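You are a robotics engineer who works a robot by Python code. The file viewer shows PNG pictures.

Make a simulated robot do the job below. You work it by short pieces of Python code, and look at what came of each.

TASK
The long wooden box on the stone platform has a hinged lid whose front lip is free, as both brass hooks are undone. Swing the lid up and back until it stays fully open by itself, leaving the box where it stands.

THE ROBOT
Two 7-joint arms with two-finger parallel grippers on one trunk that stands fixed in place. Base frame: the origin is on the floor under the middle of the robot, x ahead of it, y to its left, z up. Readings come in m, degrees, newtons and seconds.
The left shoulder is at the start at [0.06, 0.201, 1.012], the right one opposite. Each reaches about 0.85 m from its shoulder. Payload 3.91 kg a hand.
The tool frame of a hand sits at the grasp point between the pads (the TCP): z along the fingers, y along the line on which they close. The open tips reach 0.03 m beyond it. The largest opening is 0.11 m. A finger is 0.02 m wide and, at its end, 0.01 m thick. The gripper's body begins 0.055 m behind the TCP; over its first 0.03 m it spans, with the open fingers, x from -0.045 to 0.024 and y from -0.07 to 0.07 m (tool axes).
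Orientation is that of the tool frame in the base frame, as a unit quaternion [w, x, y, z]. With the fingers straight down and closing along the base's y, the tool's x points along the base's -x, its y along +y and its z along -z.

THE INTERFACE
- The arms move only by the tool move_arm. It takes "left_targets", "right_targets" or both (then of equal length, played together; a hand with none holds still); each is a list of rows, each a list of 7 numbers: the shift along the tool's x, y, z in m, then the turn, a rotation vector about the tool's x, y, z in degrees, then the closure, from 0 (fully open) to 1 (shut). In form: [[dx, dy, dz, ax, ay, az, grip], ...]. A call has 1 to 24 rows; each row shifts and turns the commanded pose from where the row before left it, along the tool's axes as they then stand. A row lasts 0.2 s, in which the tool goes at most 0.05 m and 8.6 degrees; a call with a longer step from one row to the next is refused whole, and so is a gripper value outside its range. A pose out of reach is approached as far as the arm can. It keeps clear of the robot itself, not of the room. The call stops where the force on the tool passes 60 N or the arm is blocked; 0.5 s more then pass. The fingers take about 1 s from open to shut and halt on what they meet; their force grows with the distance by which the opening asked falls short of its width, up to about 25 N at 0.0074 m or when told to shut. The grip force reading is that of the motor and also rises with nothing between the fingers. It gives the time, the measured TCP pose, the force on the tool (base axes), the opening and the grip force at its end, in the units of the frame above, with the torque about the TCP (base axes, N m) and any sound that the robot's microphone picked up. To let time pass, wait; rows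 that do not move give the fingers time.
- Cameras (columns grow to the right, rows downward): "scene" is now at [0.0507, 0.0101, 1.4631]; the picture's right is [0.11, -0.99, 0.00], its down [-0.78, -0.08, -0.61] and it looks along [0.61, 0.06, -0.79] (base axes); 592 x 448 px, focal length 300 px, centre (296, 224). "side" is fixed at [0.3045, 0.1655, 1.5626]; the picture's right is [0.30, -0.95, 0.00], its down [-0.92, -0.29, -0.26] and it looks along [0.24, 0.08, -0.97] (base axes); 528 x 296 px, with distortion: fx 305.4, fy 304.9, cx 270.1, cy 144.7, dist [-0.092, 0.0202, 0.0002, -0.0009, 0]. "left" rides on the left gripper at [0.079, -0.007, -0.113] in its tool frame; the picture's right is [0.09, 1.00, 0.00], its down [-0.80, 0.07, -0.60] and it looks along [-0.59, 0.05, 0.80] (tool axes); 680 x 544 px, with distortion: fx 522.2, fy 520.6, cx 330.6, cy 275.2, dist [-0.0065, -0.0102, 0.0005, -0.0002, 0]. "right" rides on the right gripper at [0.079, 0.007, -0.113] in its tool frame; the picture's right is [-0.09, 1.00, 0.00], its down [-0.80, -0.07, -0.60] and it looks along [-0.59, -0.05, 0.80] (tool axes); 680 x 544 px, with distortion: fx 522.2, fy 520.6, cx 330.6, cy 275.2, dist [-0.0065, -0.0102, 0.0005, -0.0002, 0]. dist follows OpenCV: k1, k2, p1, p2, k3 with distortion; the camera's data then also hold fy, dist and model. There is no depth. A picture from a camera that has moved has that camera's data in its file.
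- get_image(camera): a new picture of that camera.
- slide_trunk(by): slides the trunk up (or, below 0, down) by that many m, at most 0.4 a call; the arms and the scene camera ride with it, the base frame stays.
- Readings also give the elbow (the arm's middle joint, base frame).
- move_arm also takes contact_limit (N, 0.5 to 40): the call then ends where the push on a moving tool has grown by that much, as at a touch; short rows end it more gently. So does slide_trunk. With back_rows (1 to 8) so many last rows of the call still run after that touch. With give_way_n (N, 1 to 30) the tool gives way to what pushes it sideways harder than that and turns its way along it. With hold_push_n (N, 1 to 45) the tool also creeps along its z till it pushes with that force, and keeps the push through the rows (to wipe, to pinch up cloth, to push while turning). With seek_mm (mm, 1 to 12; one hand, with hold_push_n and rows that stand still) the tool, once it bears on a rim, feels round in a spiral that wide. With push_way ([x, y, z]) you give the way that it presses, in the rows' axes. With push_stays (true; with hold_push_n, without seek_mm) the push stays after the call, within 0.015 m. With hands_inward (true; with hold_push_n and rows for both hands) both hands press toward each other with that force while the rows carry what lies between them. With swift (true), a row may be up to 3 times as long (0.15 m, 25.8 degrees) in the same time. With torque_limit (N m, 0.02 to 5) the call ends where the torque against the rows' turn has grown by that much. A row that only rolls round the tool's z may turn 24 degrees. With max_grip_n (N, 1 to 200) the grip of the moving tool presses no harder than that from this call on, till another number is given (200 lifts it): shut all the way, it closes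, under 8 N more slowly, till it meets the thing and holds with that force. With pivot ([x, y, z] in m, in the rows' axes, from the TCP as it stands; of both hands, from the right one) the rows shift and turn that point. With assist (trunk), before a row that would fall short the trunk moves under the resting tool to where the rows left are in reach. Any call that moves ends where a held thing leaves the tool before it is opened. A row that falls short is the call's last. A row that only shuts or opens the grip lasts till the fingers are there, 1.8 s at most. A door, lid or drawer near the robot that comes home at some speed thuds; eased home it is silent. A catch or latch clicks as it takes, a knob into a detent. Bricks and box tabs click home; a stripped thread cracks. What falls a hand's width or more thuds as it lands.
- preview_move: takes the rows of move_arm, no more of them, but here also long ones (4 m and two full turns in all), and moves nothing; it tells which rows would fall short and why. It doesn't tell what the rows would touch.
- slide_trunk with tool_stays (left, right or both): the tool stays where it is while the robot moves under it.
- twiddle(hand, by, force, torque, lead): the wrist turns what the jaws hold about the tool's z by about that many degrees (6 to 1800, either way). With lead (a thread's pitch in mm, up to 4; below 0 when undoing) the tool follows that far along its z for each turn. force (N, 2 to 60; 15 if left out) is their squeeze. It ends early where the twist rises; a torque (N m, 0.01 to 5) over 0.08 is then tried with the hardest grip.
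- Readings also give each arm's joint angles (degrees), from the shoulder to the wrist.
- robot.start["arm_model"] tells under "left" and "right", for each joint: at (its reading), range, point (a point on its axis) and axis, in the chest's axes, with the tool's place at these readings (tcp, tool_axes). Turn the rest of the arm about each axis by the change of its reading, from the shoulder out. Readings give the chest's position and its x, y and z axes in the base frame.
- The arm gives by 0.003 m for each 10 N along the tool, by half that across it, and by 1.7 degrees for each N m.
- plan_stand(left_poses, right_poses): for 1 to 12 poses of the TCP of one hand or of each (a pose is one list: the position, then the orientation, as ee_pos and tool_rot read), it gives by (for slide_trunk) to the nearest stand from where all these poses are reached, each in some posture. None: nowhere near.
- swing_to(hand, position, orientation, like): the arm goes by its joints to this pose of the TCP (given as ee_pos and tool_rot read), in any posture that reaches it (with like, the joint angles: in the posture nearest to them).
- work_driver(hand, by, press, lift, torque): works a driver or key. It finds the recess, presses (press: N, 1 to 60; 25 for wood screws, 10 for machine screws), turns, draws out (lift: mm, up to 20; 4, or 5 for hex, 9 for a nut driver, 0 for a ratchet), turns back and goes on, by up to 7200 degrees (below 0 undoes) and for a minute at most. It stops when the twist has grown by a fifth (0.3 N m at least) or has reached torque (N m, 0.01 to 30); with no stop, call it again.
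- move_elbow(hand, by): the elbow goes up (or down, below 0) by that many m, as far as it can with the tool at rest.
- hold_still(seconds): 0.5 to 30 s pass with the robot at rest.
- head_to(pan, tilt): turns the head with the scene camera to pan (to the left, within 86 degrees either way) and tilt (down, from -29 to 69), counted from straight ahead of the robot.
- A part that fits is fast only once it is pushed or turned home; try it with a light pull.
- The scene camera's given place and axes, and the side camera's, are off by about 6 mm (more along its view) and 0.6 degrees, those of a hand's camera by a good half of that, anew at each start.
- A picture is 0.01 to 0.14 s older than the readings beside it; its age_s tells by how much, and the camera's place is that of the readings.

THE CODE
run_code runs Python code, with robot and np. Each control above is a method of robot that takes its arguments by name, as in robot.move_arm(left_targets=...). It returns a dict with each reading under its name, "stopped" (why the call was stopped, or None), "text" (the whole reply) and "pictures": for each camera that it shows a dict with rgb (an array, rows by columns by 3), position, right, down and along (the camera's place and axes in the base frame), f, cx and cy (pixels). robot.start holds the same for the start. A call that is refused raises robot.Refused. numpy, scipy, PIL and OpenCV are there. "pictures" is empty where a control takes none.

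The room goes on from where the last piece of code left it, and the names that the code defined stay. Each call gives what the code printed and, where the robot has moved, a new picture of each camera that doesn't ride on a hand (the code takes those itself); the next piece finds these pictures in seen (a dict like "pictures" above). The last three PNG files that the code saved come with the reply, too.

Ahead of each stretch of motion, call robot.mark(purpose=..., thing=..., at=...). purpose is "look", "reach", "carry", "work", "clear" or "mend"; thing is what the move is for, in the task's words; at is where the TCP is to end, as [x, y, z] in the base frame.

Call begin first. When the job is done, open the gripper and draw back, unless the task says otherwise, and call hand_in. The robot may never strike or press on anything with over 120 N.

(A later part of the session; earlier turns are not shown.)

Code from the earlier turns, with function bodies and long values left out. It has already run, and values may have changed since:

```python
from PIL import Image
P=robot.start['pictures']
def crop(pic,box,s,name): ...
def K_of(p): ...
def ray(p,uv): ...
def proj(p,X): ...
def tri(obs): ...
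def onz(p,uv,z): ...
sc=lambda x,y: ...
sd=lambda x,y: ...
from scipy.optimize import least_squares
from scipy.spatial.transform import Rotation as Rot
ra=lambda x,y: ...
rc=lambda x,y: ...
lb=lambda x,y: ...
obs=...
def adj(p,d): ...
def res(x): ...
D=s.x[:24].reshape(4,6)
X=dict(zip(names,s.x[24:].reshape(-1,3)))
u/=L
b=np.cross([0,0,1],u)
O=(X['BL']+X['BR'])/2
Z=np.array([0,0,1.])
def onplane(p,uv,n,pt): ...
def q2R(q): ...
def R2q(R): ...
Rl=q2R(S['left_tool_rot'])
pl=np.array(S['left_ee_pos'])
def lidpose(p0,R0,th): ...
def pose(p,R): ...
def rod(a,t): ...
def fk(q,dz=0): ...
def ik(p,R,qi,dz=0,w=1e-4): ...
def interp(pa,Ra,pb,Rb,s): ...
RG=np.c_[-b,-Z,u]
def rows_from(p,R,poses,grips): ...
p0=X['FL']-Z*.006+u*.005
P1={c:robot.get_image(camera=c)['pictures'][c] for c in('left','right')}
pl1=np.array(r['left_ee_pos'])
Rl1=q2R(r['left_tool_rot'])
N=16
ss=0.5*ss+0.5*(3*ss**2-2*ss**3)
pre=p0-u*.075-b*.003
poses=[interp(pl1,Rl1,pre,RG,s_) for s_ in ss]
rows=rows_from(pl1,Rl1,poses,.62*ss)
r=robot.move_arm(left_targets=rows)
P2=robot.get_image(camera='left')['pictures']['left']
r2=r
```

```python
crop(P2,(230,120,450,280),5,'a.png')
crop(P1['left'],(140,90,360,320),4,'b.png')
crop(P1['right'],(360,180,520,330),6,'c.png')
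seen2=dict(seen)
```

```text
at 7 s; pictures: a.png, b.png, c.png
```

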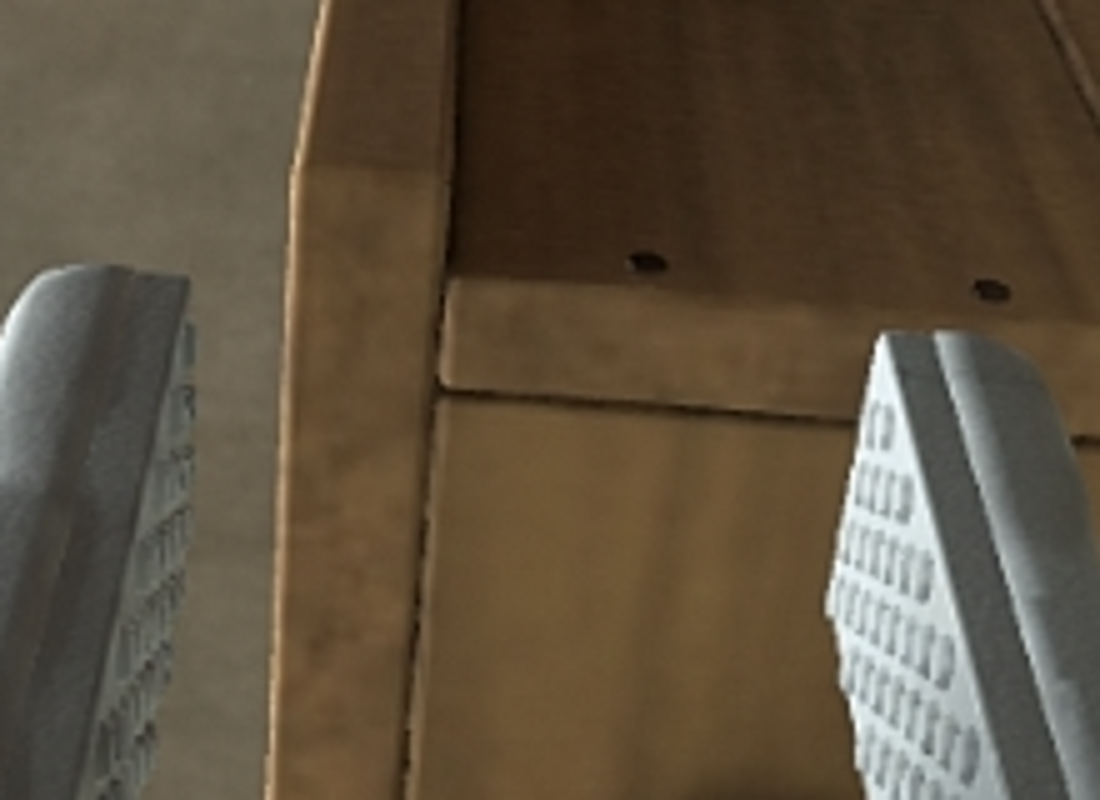

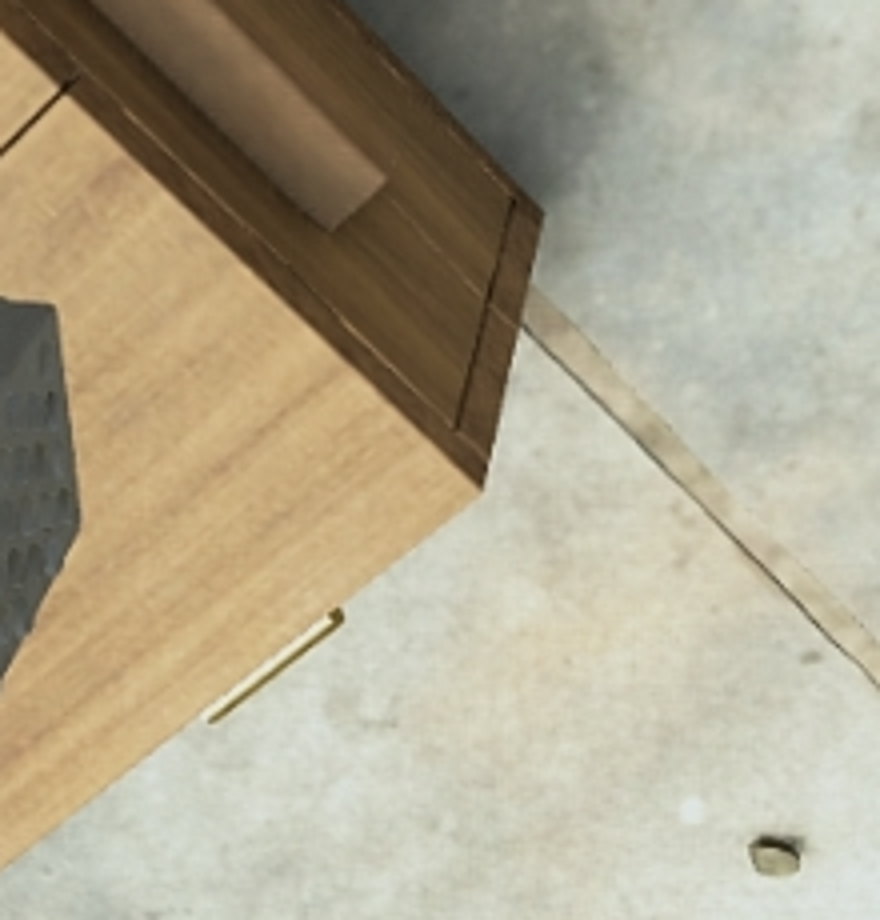

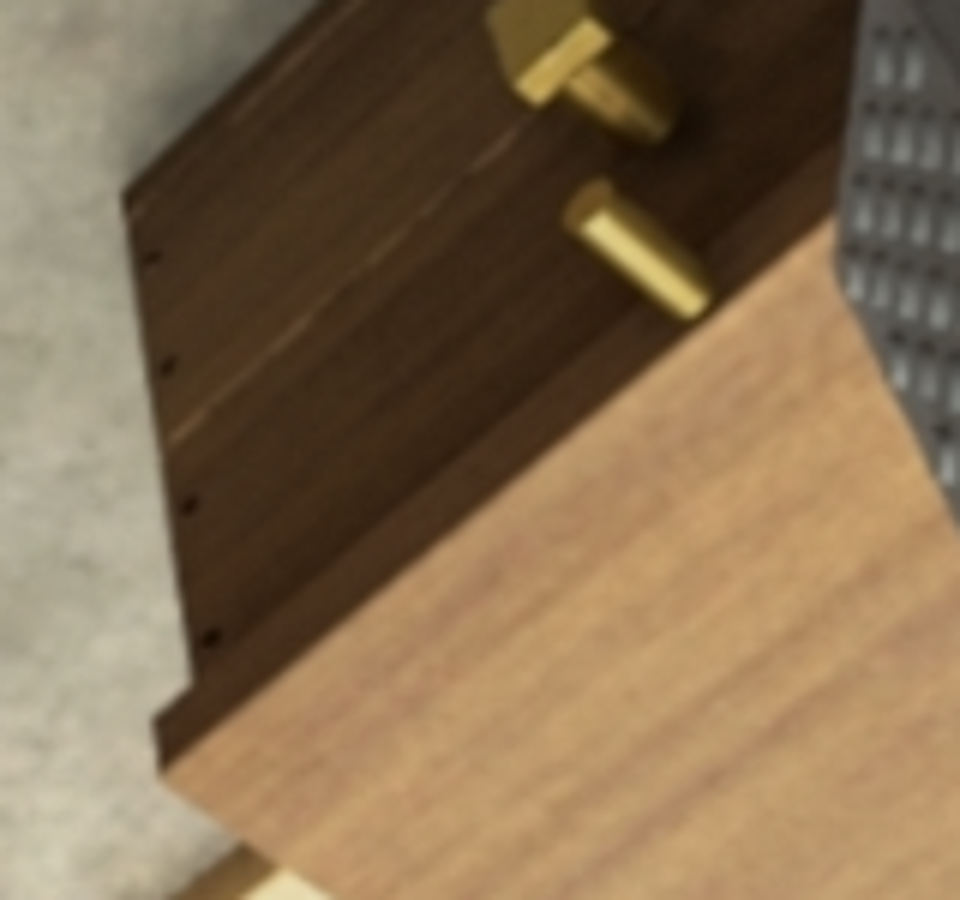

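```python
np.set_printoptions(precision=4,suppress=True,linewidth=150)
l2=lambda x,y:(230+x/5-.5,120+y/5-.5)
l2f=lambda x,y:(x/2-.5,y/2-.5)
l1=lambda x,y:(140+x/4-.5,90+y/4-.5)
r1=lambda x,y:(360+x/6-.5,180+y/6-.5)
V={'scene':(P['scene'],0),'side':(P['side'],1),'left':(P['left'],2),'right':(P['right'],3),'l1':(P1['left'],2),'r1':(P1['right'],3),'l2':(P2,2)}
def adjc(p,d):
    M=np.c_[p['right'],p['down'],p['along']];return adj(p,np.r_[M@d[:3],M@d[3:]])
ob={k:dict(obs[k]) for k in('BL','BR','FR','FL','seamL','seamR','knobtop','botFR','hingeLa','hingeLb','stone')}
ob['BL']['l1']=l1(483,491);ob['seamL']['l1']=l1(69,88);ob['stone']['l1']=l1(775,856)
ob['hingeLa']['l1']=l1(336,615);ob['hingeLb']['l1']=l1(206,717)
ob['FR']['r1']=r1(160,773);ob['botFR']['r1']=r1(122,197);ob['botFR']['l2']=l2f(922,50)
ob['FL']['l2']=l2(295,163);ob['knobtop']['l2']=l2f(511,168)
ob['FLb']={'l2':l2(450,175)};ob['FRb']={'r1':r1(154,720)}
ob['wallTL']={'l2':l2(447,275)}
ob['botFL']={'l2':l2f(1279,404)}
ob['botBL']={'left':lb(1143,388),'l1':l1(545,214)}
def model(m):
    ox,oy,oz,yaw,Lh,W,T,ov,Hh,kb,kz,hb,hz,ha,hc,su,sb,sz=m
    uu=np.array([np.cos(yaw),np.sin(yaw),0]);Bm=np.array([uu,np.cross(Z,uu),Z]);Om=np.array([ox,oy,oz])
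    loc=dict(BL=(-Lh,0,0),BR=(Lh,0,0),FR=(Lh,-W,0),FL=(-Lh,-W,0),seamL=(-Lh,-W/2,0),seamR=(Lh,-W/2,0),knobtop=(0,kb,kz),botFR=(Lh,-W+ov,-Hh),botFL=(-Lh,-W+ov,-Hh),botBL=(-Lh,0,-Hh),FLb=(-Lh,-W,-T),FRb=(Lh,-W,-T),wallTL=(-Lh,-W+ov,-T-.0005),hingeLa=(ha,hb,hz),hingeLb=(hc,hb,hz),stone=(su,sb,sz))
    return {k:Om+np.array(v)@Bm for k,v in loc.items()},Om,Bm
p2=np.array(r2['left_ee_pos']);R2=q2R(r2['left_tool_rot'])
vk=list(V)
def res(x):
    Dm=x[:24].reshape(4,6);m=x[24:42];fx,fy,fz=x[42:45];E=x[45:].reshape(-1,6);Xm,_,_=model(m);rr=[]
    Qm={k:adjc(p,Dm[i]+E[j]) for j,(k,(p,i)) in enumerate(V.items())}
    for i,d in enumerate(Dm):
        s=1 if i<2 else .55
        rr+=list(d[:3]/(.005*s))+list(d[3:]/(np.radians(.45)*s))
    rr+=list(E[:,:3].ravel()/.0007)+list(E[:,3:].ravel()/.0015)
    for n in ob:
        for c,uv in ob[n].items():rr+=list((proj(Qm[c],Xm[n])[0]-uv)/.6)
    for loc,uv in[((fx,fy,fz),l2(882,333)),((-fx,fy,fz),l2(826,610)),((fx,-fy,fz),l2(190,277))]:
        rr+=list((proj(Qm['l2'],p2+R2@np.array(loc))[0]-uv)/1.)
    rr+=[(fy-.0205)/.001,(fz-.028)/.004]
    return np.array(rr)
m0=[*O,np.arctan2(u[1],u[0]),.181,.209,.011,.01,.14,-.18,.034,.004,-.011,-.13,-.094,-.094,.198,-.137]
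s=least_squares(res,np.r_[np.zeros(24),m0,.009,.0205,.028,np.zeros(42)],x_scale=.01)
sig=np.sqrt(np.diag(np.linalg.inv(s.jac.T@s.jac)))
print(s.cost);Dm=s.x[:24].reshape(4,6);print(Dm)
for n,v,e in zip('ox,oy,oz,yaw,Lh,W,T,ov,Hh,kb,kz,hb,hz,ha,hc,su,sb,sz,fx,fy,fz'.split(','),s.x[24:45],sig[24:45]):print(n,round(v,4),round(e,4))
mm=s.x[24:42];Xm,Om,Bm=model(mm);print('tcp in box',Bm@(p2-Om),'\n',Bm@R2)
```

```text
22.938393423832846
[[-0.0016 -0.002   0.0031  0.0002  0.0021 -0.0098]
 [ 0.0006  0.001  -0.0014 -0.0051  0.0017 -0.0018]
 [-0.0003  0.0023 -0.0033  0.0032  0.0004 -0.0018]
 [ 0.0041  0.0014 -0.0037 -0.0012 -0.0004 -0.0018]]
ox 0.6162 0.0016
oy 0.3045 0.001
oz 0.5914 0.0003
yaw -0.7872 0.0019
Lh 0.1794 0.0006
W 0.2068 0.0007
T 0.0114 0.0003
ov 0.0084 0.0003
Hh 0.1406 0.0009
kb -0.1784 0.0007
kz 0.0341 0.0005
hb 0.005 0.0008
hz -0.0085 0.0025
ha -0.1306 0.0013
hc -0.0901 0.0015
su -0.0922 0.0019
sb 0.1963 0.0027
sz -0.1389 0.0044
fx 0.0098 0.0003
fy 0.0204 0.0004
fz 0.0248 0.0022
tcp in box [-0.2501 -0.2088 -0.0169] 
 [[-0.0019  0.0042  1.    ]
 [-1.      0.0028 -0.0019]
 [-0.0028 -1.      0.0042]]
at 7 s; pictures: none, as the robot has not moved
```

```python
u,b=Bm[0],Bm[1];RG=np.c_[-b,-Z,u]
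W=lambda *v:Om+np.array(v)@Bm
print('hook tip',Bm@(tri([(adjc(P2,Dm[2]),l2f(784,205)),(adjc(P['side'],Dm[1]),sd(340,668)),(adjc(P['scene'],Dm[0]),sc(368,714))])[0]-Om))
def cur(r):return np.array(r['left_ee_pos']),q2R(r['left_tool_rot'])
G=lambda gap:1-(gap+.0008)/.11
pg=W(-.174,-.2108,-.0057)
pc,Rc=cur(r2);a0=Bm@(pc-Om);a1=Bm@(pg-Om)
su=np.array([.16,.36,.55,.71,.84,.94,1.]);sv=np.array([.4,.8,1,1,1,1,1])
poses=[(W(*(a0+(a1-a0)*np.array([s1,s2,s2]))),interp(pc,Rc,pg,RG,s2)[1]) for s1,s2 in zip(su,sv)]
robot.mark(purpose="reach",thing="front lip of the box's lid",at=[float(a) for a in pg])
r=robot.move_arm(left_targets=rows_from(pc,Rc,poses,[G(.036)]+[G(.028)]*6));print(r['text']);r3=r
P3=robot.get_image(camera='left')['pictures']['left']
crop(P3,(150,0,530,360),3,'a.png')
print(Bm@(cur(r)[0]-Om))
```

```text
hook tip [-0.1326 -0.2159 -0.042 ]
time: 8.8
left_ee_pos: [0.3419, 0.2812, 0.585]
left_tool_rot: [0.267, -0.272, 0.654, -0.653]
left_wrist_force: [-8.5, 3.5, 1.1]
left_moment: [0.05, 0.12, -0.01]
left_finger_gap: 0.0289
left_finger_force: 0.2
left_joint angles: [77.5, 68.7, 13.2, 108.6, 60.7, 66.2, -95.2]
left_elbow: [0.1266, 0.5324, 0.8718]
right_ee_pos: [0.4454, 0.003, 0.7428]
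right_tool_rot: [-0.001, -0.001, 1.0, -0.001]
right_wrist_force: [0.2, 0.0, 0.0]
right_moment: [0.0, -0.02, -0.01]
right_finger_gap: 0.1099
right_finger_force: 0.1
right_joint angles: [-41.7, 45.2, -17.0, 93.9, -7.0, 52.2, 33.2]
right_elbow: [0.2378, -0.132, 1.1407]
left joints allow a turn about the tool's z of: [160.0, -270.0]
trunk travel left (down, up): [-0.306, 0.284]
chest position: [0.0012, 0.0012, 0.8618]
chest axes: [[1.0, 0.0001, -0.001], [-0.0001, 1.0, -0.0016], [0.001, 0.0016, 1.0]]
head pan, tilt: [6.0, 52.0]
[-0.1771 -0.2107 -0.0064]
at 9 s; pictures: scene, side, a.png
```

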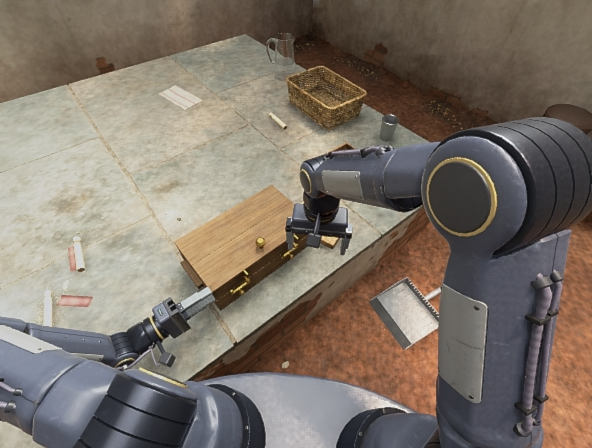

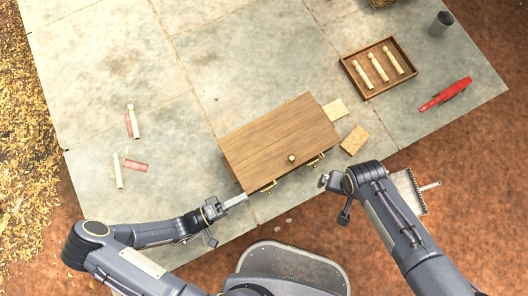

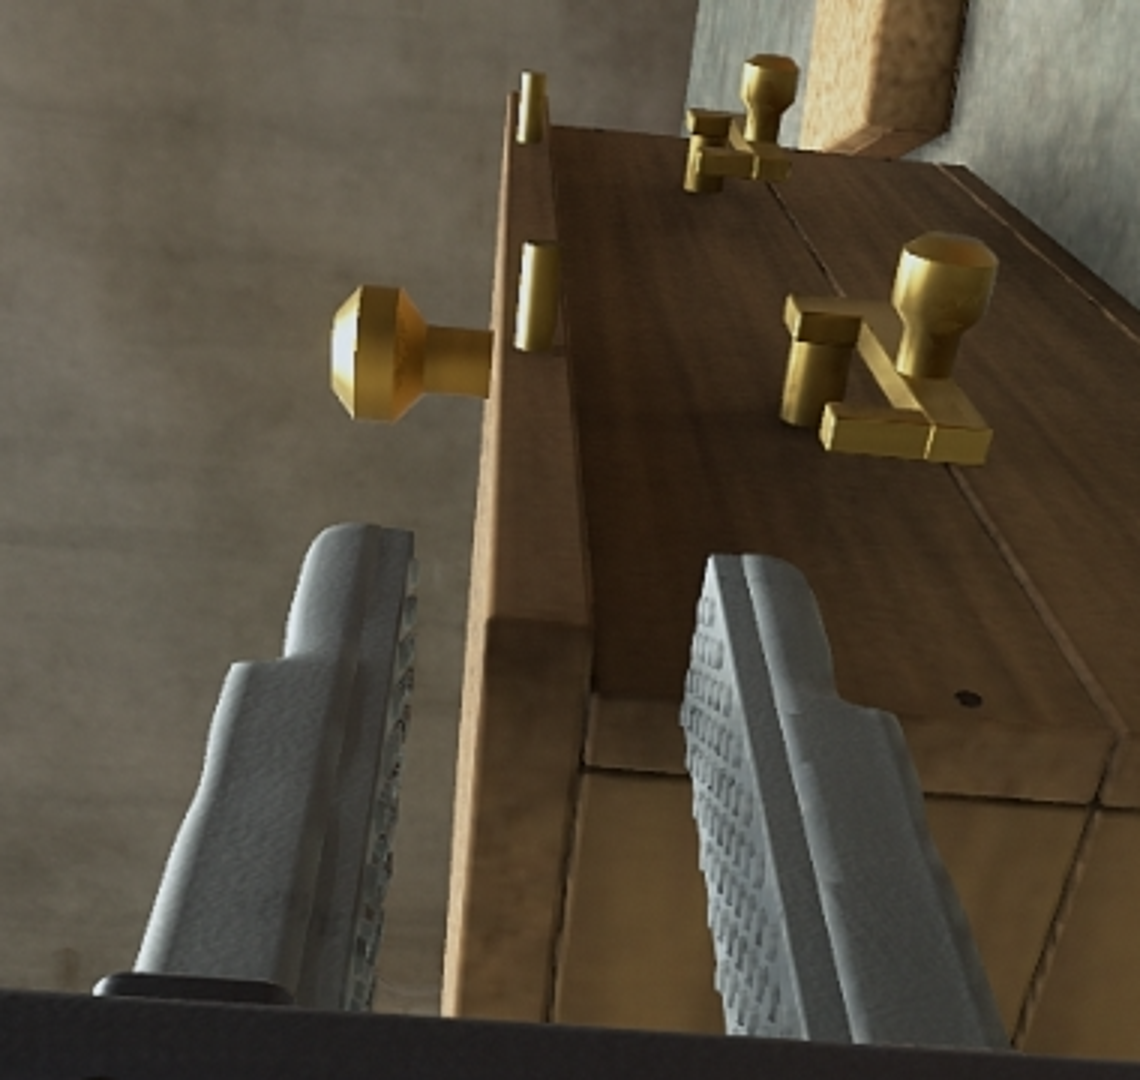

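```python
seen3=dict(seen)
crop(seen3['side'],(195,75,385,215),6,'a.png')
crop(seen2['side'],(195,75,385,215),6,'b.png')
P3r=robot.get_image(camera='right')['pictures']['right']
im=np.hstack([P1['right']['rgb'][:360,200:],P3r['rgb'][:360,200:]]);Image.fromarray(im).resize((1920,720),Image.BICUBIC).save('c.png')
```

```text
at 9 s; pictures: a.png, b.png, c.png
```

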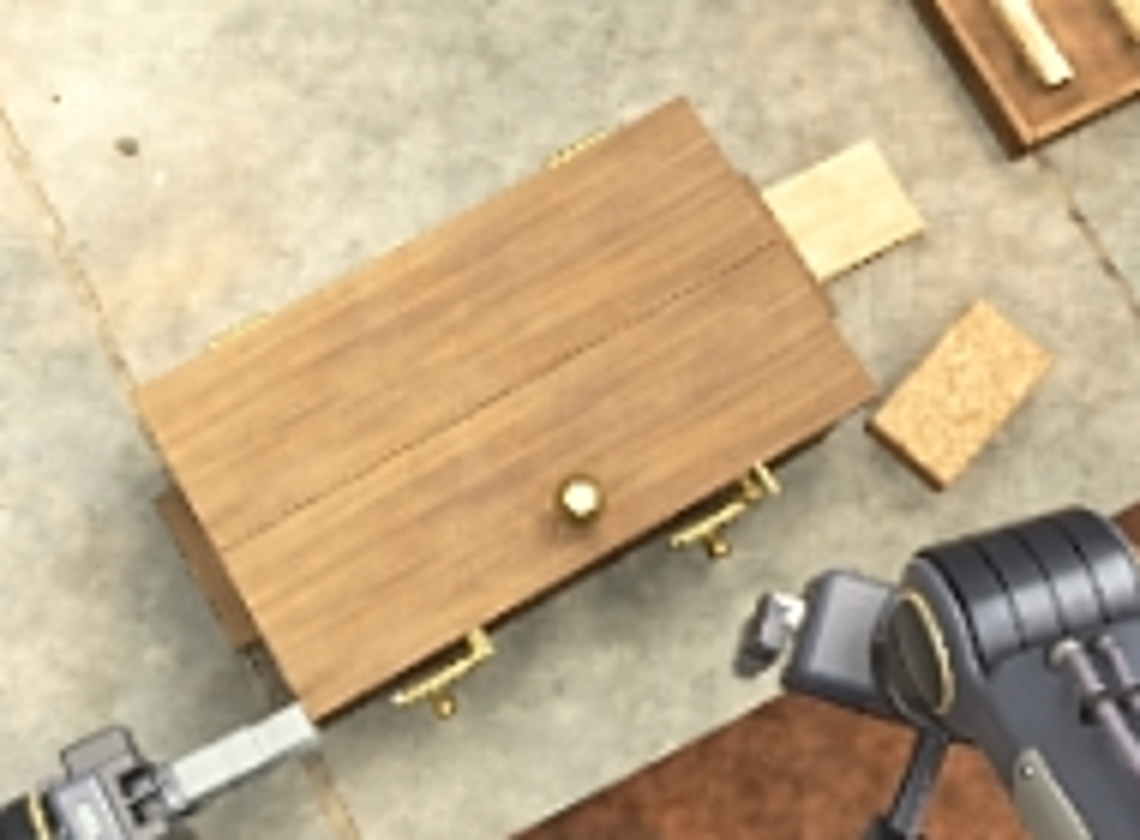

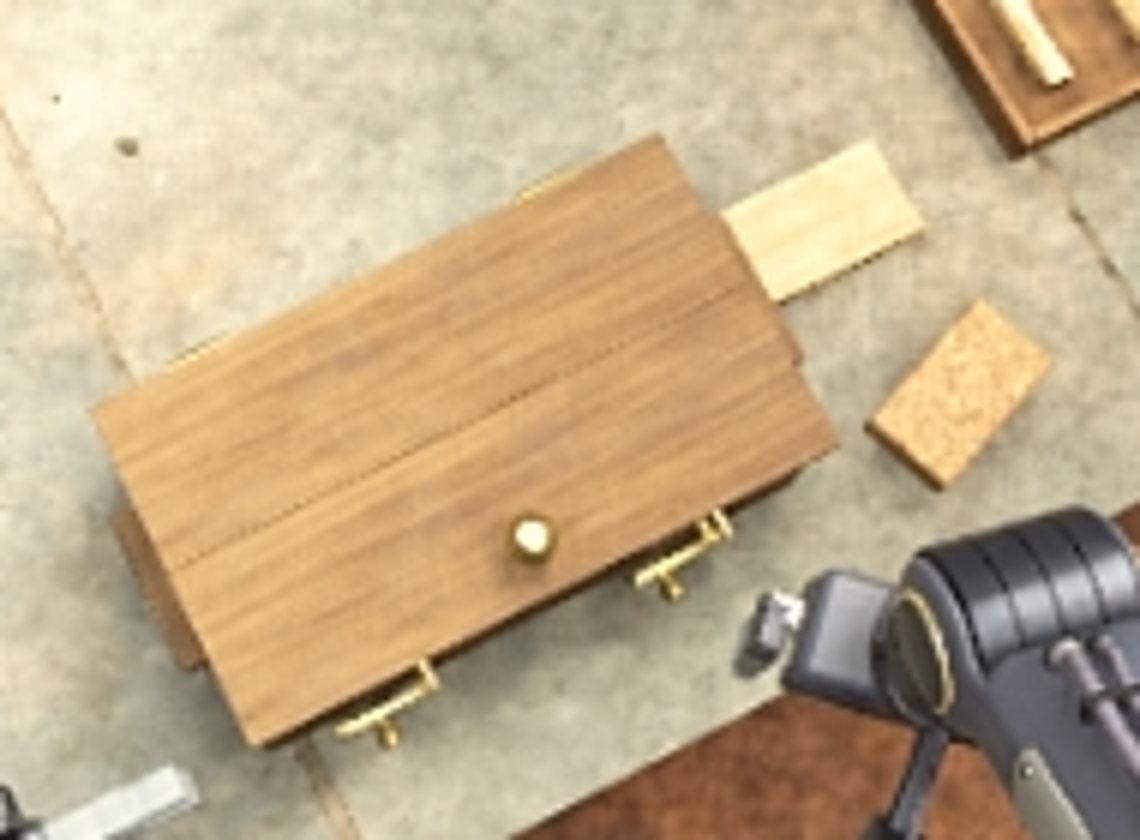

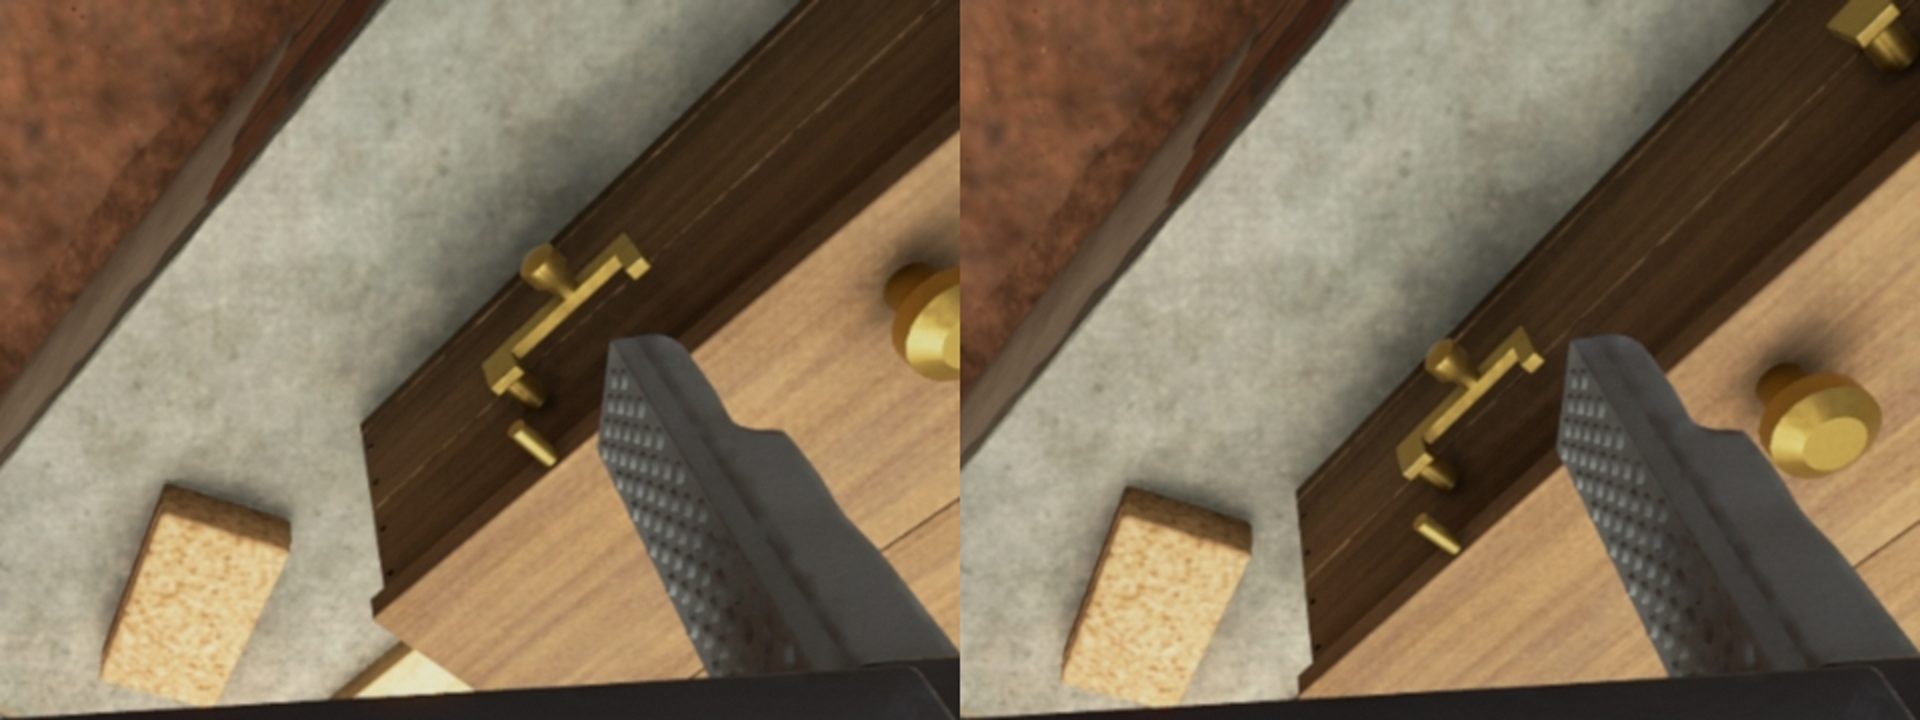

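```python
l3=lambda x,y:(150+x/3-.5,y/3-.5)
s3=lambda x,y:(195+x/6-.5,75+y/6-.5)
rr3=lambda x,y:(200+(x-960)/2-.5,y/2-.5)
V['l3']=(P3,2);V['r3']=(P3r,3)
ob3={'BL':{'side':s3(133,390)},'BR':{'side':s3(684,95)},'FR':{'side':s3(880,395)},'seamL':{'side':s3(220,552)},
'FL':{'l3':l3(485,617)},'FLb':{'l3':l3(594,625)},'wallTL':{'l3':l3(592,694)},
'knobtop':{'side':s3(579,497),'l3':l3(333,351),'r3':rr3(1835,443)},
'botFR':{'l3':l3(964,165),'r3':rr3(1296,493)},'FRb':{'r3':rr3(1298,675)}}
p3,R3=cur(r3)
def res3(x):
    Dm=x[:24].reshape(4,6);m=x[24:42];fx,fy,fz=x[42:45];E=x[45:-3].reshape(-1,6);d=x[-3:]
    rr=list(res(x[:-3]))
    m3=m.copy();m3[[0,1,3]]+=d;X3,O3,B3=model(m3)
    Qm={k:adjc(p,Dm[i]+E[j]) for j,(k,(p,i)) in enumerate(V.items())}
    for n in ob3:
        for c,uv in ob3[n].items():rr+=list((proj(Qm[c],X3[n])[0]-uv)/.6)
    for loc,uv in[((fx,fy-.006,fz),l3(710,555)),((-fx,fy-.006,fz),l3(679,722)),((fx,-fy+.006,fz),l3(413,531))]:
        rr+=list((proj(Qm['l3'],p3+R3@np.array(loc))[0]-uv)/1.)
    return np.array(rr)
s3f=least_squares(res3,np.r_[s.x,np.zeros(12),.02,-.02,.03],x_scale=.01)
print(s3f.cost,s3f.x[24:45],s3f.x[-3:],np.degrees(s3f.x[-1]));Dm=s3f.x[:24].reshape(4,6);print(Dm)
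mm=s3f.x[24:42];m3=mm.copy();m3[[0,1,3]]+=s3f.x[-3:]
Xm,Om,Bm=model(mm);X3,O3,B3=model(m3)
fx,fy,fz=s3f.x[42:45]
print('tip inner corner in box',B3@(p3+R3@np.array([-fx,.0145,fz])-O3),'wall',-mm[4],-mm[5]+mm[7])
print('tcp in old box',Bm@(p3-Om),Bm@(p2-Om))
for k in('FL','FR','BL','BR'):print(k,Bm@(X3[k]-Xm[k]))
```

```text
27.12994834049774 [ 0.6155  0.3048  0.5916 -0.7865  0.1794  0.2068  0.0116  0.0083  0.1405 -0.1784  0.0338  0.0049 -0.0083 -0.1307 -0.0903 -0.0924  0.196  -0.1384
  0.0098  0.0206  0.0251] [ 0.0224 -0.0128  0.0451] 2.5868865413876674
[[-0.0016 -0.0018  0.0029  0.0001  0.0016 -0.0103]
 [ 0.0004  0.0007 -0.0021 -0.0056  0.0014 -0.0043]
 [-0.0006  0.0018 -0.0037  0.0033  0.0014 -0.0016]
 [ 0.0042  0.0009 -0.004  -0.0012  0.     -0.0021]]
tip inner corner in box [-0.1855 -0.1993 -0.0212] wall -0.1793894332386159 -0.1984383997626962
tcp in old box [-0.1766 -0.2103 -0.0066] [-0.2495 -0.2083 -0.0171]
FL [ 0.0344 -0.001   0.    ]
FR [0.034  0.0151 0.    ]
BL [ 0.0251 -0.0013  0.    ]
BR [0.0247 0.0149 0.    ]
at 9 s; pictures: none, as the robot has not moved
```

```python
def res4(x):
    rr=res3(x).copy();n0=len(res(x[:-3]));rr[n0-2]=(x[43]-.0212)/.0005;rr[n0-1]=(x[44]-.03)/.0007
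    m3=x[24:42].copy();m3[[0,1,3]]+=x[-3:];_,O3,B3=model(m3)
    return np.r_[rr,((B3@(p3+R3@np.array([-.01,.016,.03])-O3))[0]+m3[4])/.0005]
s4=least_squares(res4,s3f.x,x_scale=.01)
print(s4.cost,s4.x[24:45],s4.x[-3:]);Dm=s4.x[:24].reshape(4,6);print(Dm)
mm=s4.x[24:42];m3=mm.copy();m3[[0,1,3]]+=s4.x[-3:]
Xm,Om,Bm=model(mm);X3,O3,B3=model(m3);fx,fy,fz=s4.x[42:45]
tipc=B3@(p3+R3@np.array([-fx,.0152,fz])-O3);wall=-mm[5]+mm[7]
print('tip inner corner in box',tipc,'wall',-mm[4],wall)
q3=adjc(P3,Dm[2])
ov=(B3@(onplane(q3,l3(679,722),B3[0],X3['FL'])-onplane(q3,l3(592,694),B3[0],X3['FL'])))[1];print('overlap seen',ov)
RG3=np.c_[-B3[1],-Z,B3[0]]
tip_t=p3+R3@np.array([-.01,0,.03])-B3[0]*.004-B3[1]*(max(ov,.002)+.0017)
pb=tip_t-RG3@np.array([-.01,0,.03]);pb[2]=Om[2]-.0045
print('target',B3@(pb-O3))
pc=p3+R3[:,2]*.003
poses=[(pc-R3[:,2]*.005,R3),interp(pc-R3[:,2]*.005,R3,pb,RG3,.6),(pb,RG3)]
robot.mark(purpose="mend",thing="front lip of the box's lid",at=[float(a) for a in pb])
r=robot.move_arm(left_targets=rows_from(pc,R3,poses,[G(.028)]*3));r4=r
def brief(r):print({k:v for k,v in r.items() if k not in('text','pictures') and not k.startswith(('right','chest','head','trunk'))})
brief(r)
P4=robot.get_image(camera='left')['pictures']['left']
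crop(P4,(150,0,530,360),3,'a.png')
print(B3@(cur(r)[0]-O3),'\n',B3@cur(r)[1])
```

```text
29.774424238955614 [ 0.6129  0.3037  0.5919 -0.7858  0.1793  0.2068  0.0115  0.0082  0.14   -0.1785  0.0339  0.0048 -0.008  -0.1307 -0.0902 -0.0923  0.1954 -0.1376
  0.0102  0.0212  0.0296] [ 0.0221 -0.0127  0.0454]
[[-0.001  -0.0009  0.0019 -0.0008  0.0016 -0.0111]
 [ 0.0006  0.0018 -0.0027 -0.007   0.0015 -0.0049]
 [-0.0007 -0.0002 -0.0054  0.0032  0.0003 -0.002 ]
 [ 0.0031 -0.0009 -0.0054 -0.0016 -0.0001 -0.0029]]
tip inner corner in box [-0.1798 -0.1963 -0.0222] wall -0.17929387905744903 -0.19854428722644912
overlap seen 0.002640400831717479
target [-0.2133 -0.2107 -0.0045]
{'stopped': None, 'time': 9.9, 'left_ee_pos': [0.3352, 0.2789, 0.5877], 'left_tool_rot': [0.287, -0.284, 0.648, -0.646], 'left_wrist_force': [-0.5, -0.6, 0.0], 'left_moment': [0.0, 0.05, -0.05], 'left_finger_gap': 0.0292, 'left_finger_force': 0.0, 'left_joint angles': [79.8, 68.9, 13.7, 111.1, 62.4, 65.4, -98.9], 'left_elbow': [0.1167, 0.5355, 0.8694], "left joints allow a turn about the tool's z of": [160.0, -280.0]}
[-0.2132 -0.2111 -0.0042] 
 [[ 0.0006 -0.0009  1.    ]
 [-1.      0.005   0.0006]
 [-0.005  -1.     -0.0009]]
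at 10 s; pictures: scene, side, a.png
```

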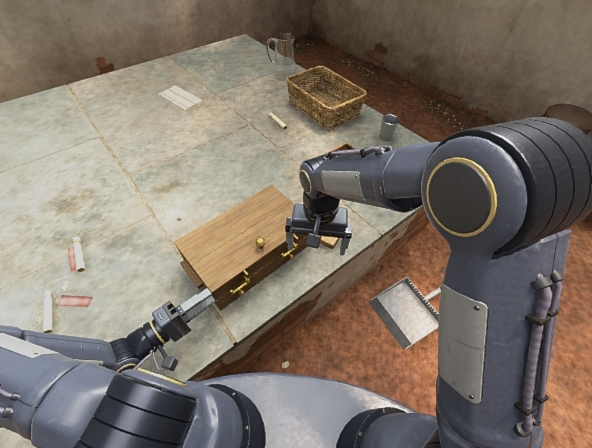

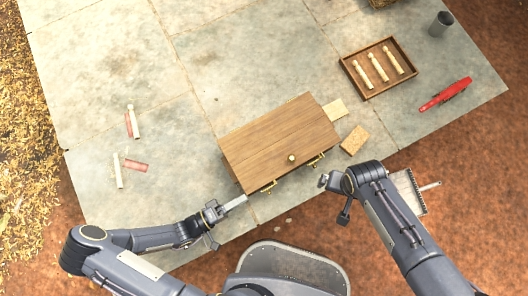

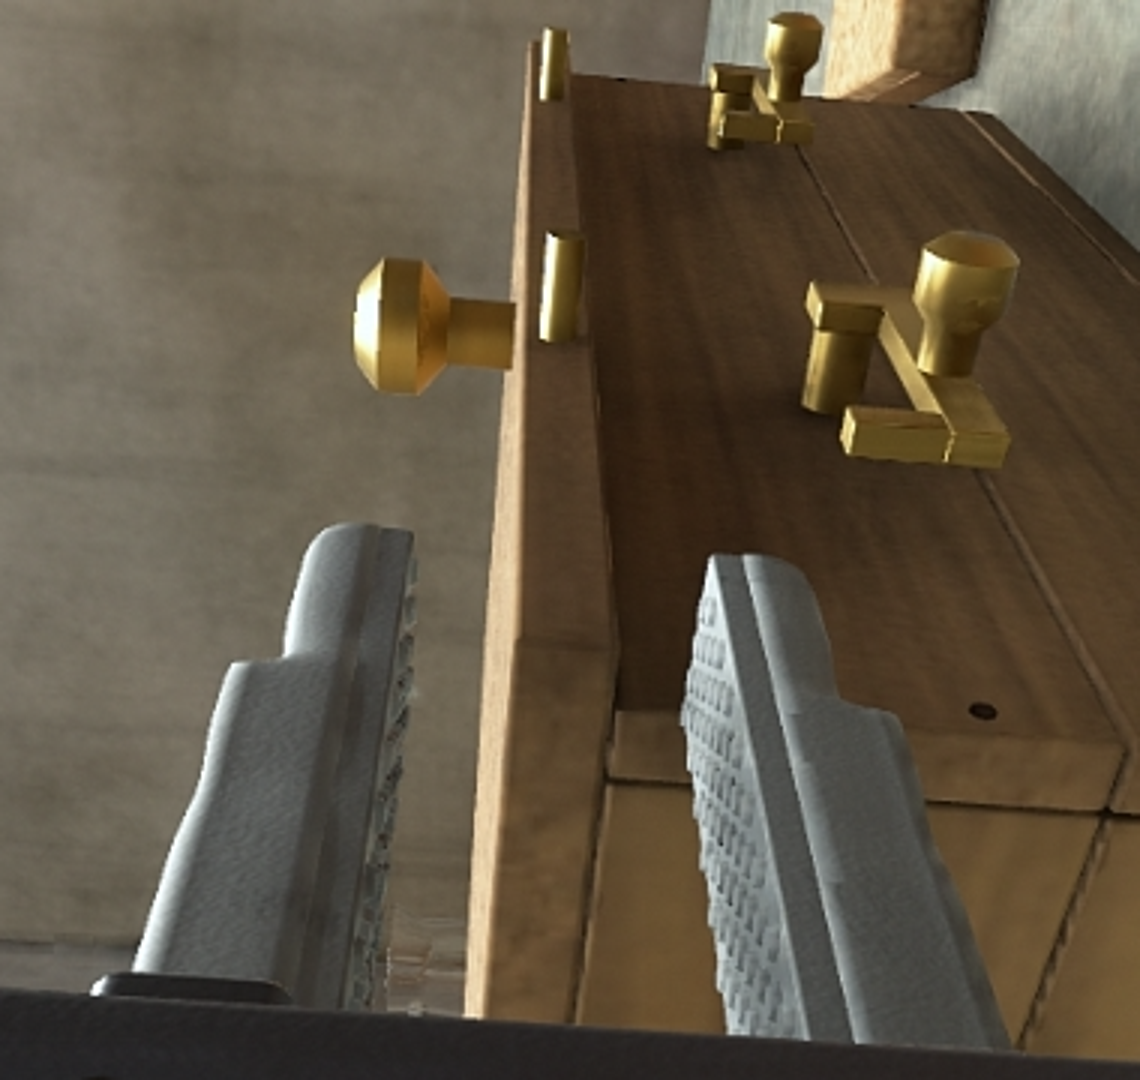

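```python
pc,Rc=cur(r4);pg=pc+B3[0]*.036
robot.mark(purpose="reach",thing="front lip of the box's lid",at=[float(a) for a in pg])
r=robot.move_arm(left_targets=[[0,0,d,0,0,0,G(.028)] for d in(.003,.003,.003,.004,.005,.005,.005,.005,.003)],contact_limit=3);r5=r
brief(r)
P5=robot.get_image(camera='left')['pictures']['left']
crop(P5,(150,0,530,360),3,'a.png')
print(B3@(cur(r)[0]-O3))
crop(robot.get_image(camera='side')['pictures']['side'],(195,75,385,215),6,'b.png')
```

```text
{'stopped': None, 'time': 12.2, 'left_ee_pos': [0.3624, 0.2553, 0.5887], 'left_tool_rot': [0.287, -0.284, 0.648, -0.646], 'left_wrist_force': [0.1, 0.7, 0.6], 'left_moment': [-0.01, -0.02, 0.0], 'left_finger_gap': 0.0292, 'left_finger_force': 0.1, 'left_joint angles': [76.8, 71.1, 16.8, 111.8, 66.8, 61.0, -101.1], 'left_elbow': [0.1342, 0.5318, 0.8572], "left joints allow a turn about the tool's z of": [160.0, -280.0]}
[-0.1772 -0.2102 -0.0032]
at 12 s; pictures: scene, side, a.png, b.png
```

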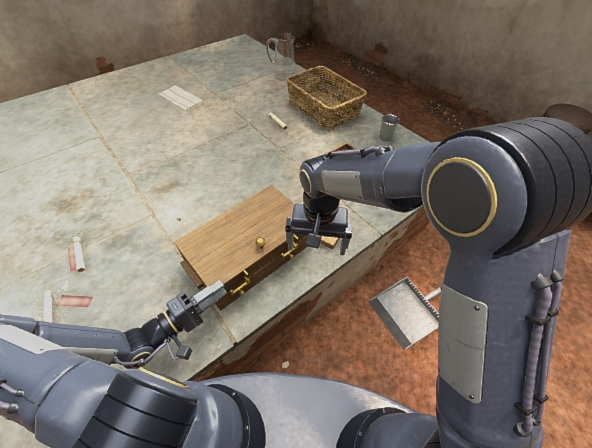

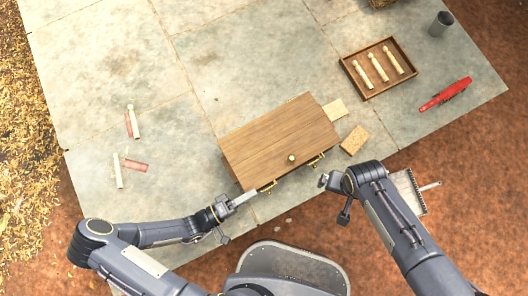

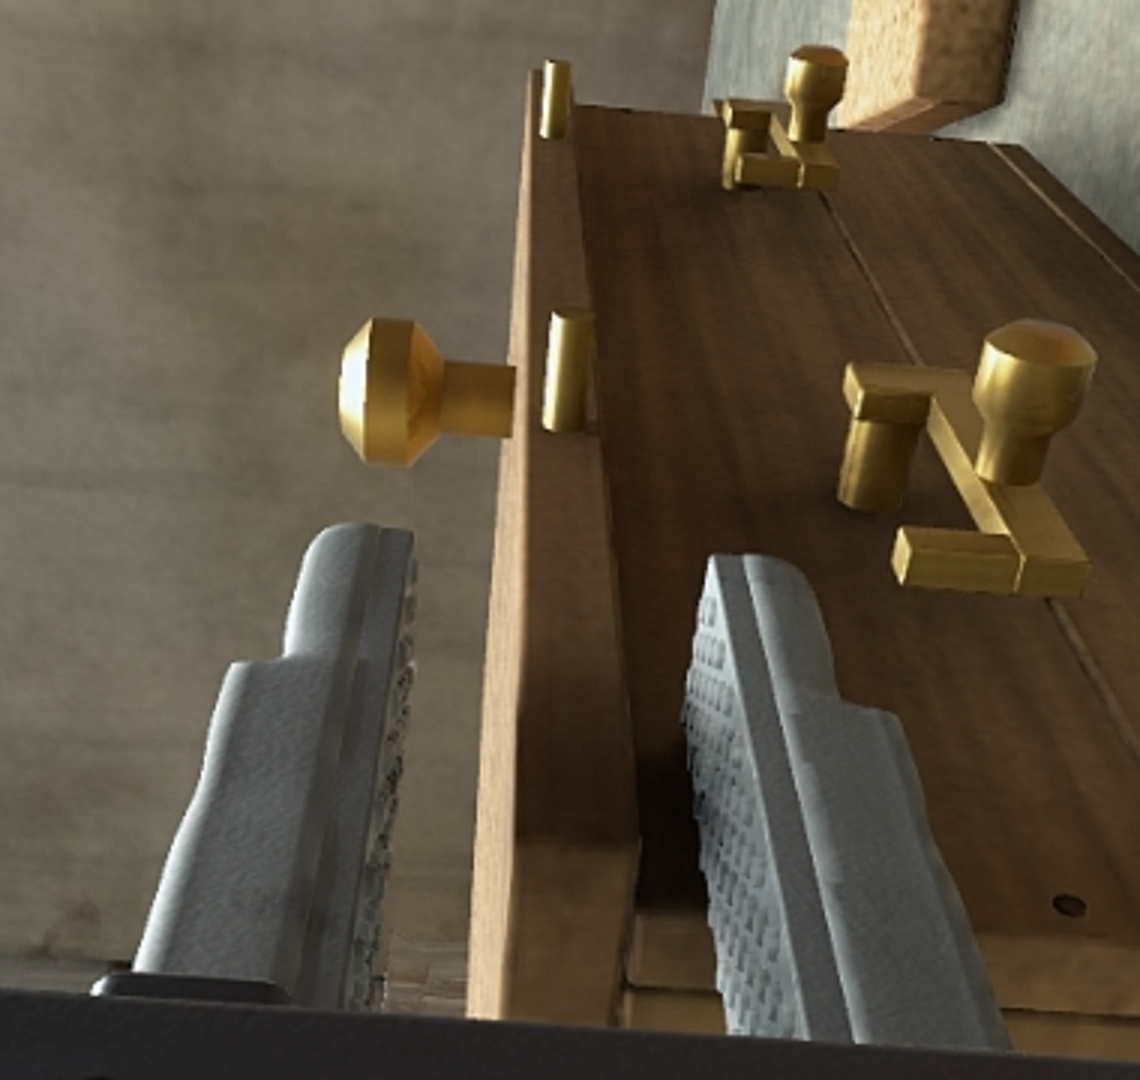

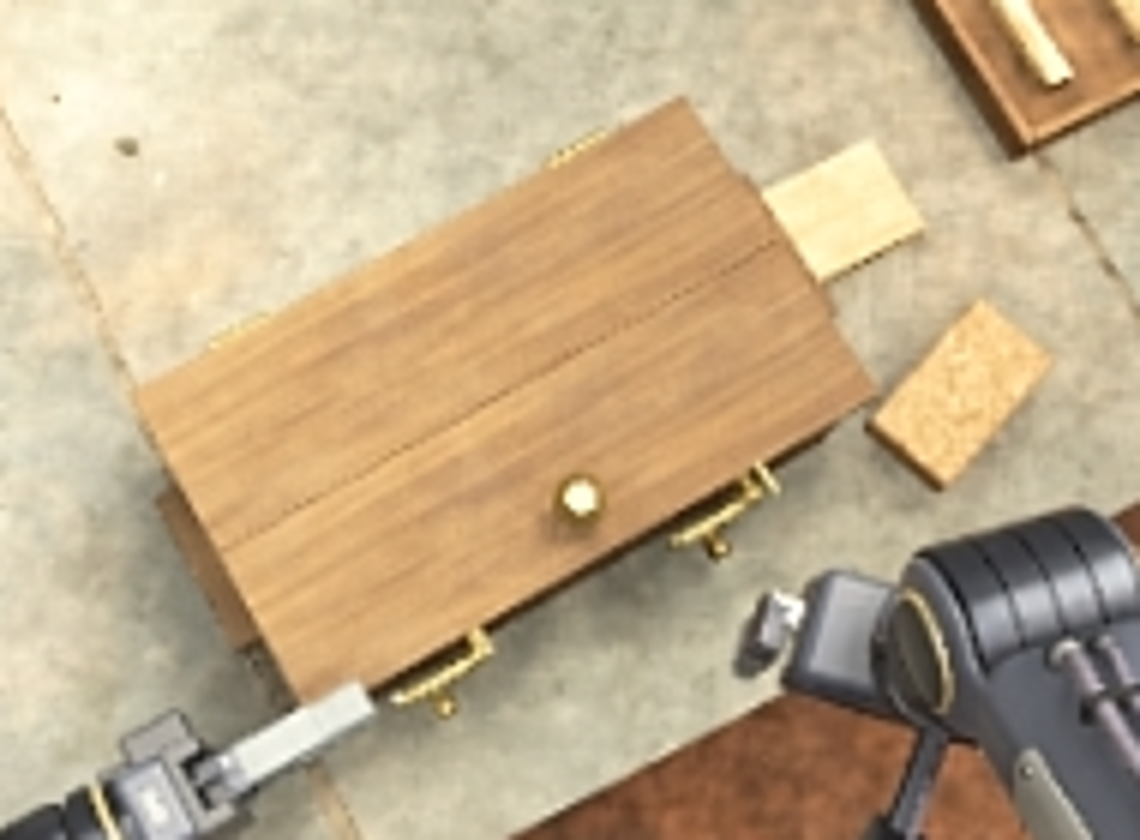

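```python
pc,Rc=cur(r5);loc=B3@(pc-O3)
pt=Om+loc@Bm-Bm[0]*.002;Rt=Bm.T@B3@Rc
robot.mark(purpose="mend",thing="long wooden box, back to where it stood",at=[float(a) for a in pt])
r=robot.move_arm(left_targets=[[0,0,0,0,0,0,1]]);brief(r)
if .007<r['left_finger_gap']<.014:
    t=np.linspace(0,1,10)[1:];t=.4*t+.6*(3*t**2-2*t**3)
    r=robot.move_arm(left_targets=rows_from(pc,Rc,[interp(pc,Rc,pt,Rt,a) for a in t],[1]*9),contact_limit=22);brief(r)
r6=r
print(loc,Bm@(cur(r)[0]-Om))
P6=robot.get_image(camera='left')['pictures']['left']
crop(P6,(150,0,530,360),3,'a.png')
S6=robot.get_image(camera='side')['pictures']['side']
crop(S6,(195,75,385,215),6,'b.png')
P6r=robot.get_image(camera='right')['pictures']['right']
im=np.hstack([P1['right']['rgb'][:360,200:],P6r['rgb'][:360,200:]]);Image.fromarray(im).resize((1920,720),Image.BICUBIC).save('c.png')
```

```text
{'stopped': None, 'time': 12.9, 'left_ee_pos': [0.3622, 0.2548, 0.5883], 'left_tool_rot': [0.285, -0.284, 0.648, -0.647], 'left_wrist_force': [0.2, -0.3, -0.7], 'left_mean force': [-0.09, -0.12, -0.29], 'left_moment': [-0.03, -0.02, -0.05], 'left_finger_gap': 0.0119, 'left_finger_force': 24.9, 'left_joint angles': [76.8, 71.3, 16.8, 111.8, 66.8, 61.0, -101.1], 'left_elbow': [0.1346, 0.5318, 0.8586], "left joints allow a turn about the tool's z of": [160.0, -280.0]}
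{'stopped': None, 'time': 15.0, 'left_ee_pos': [0.337, 0.2787, 0.5876], 'left_tool_rot': [0.269, -0.27, 0.654, -0.654], 'left_wrist_force': [3.9, -3.8, -0.4], 'left_moment': [0.14, 0.13, -0.04], 'left_finger_gap': 0.012, 'left_finger_force': 25.4, 'left_joint angles': [78.2, 68.5, 13.3, 109.5, 60.3, 66.3, -95.9], 'left_elbow': [0.124, 0.5335, 0.8744], "left joints allow a turn about the tool's z of": [160.0, -270.0]}
[-0.1772 -0.2102 -0.0032] [-0.1773 -0.2128 -0.0043]
at 15 s; pictures: scene, side, a.png, b.png, c.png
```

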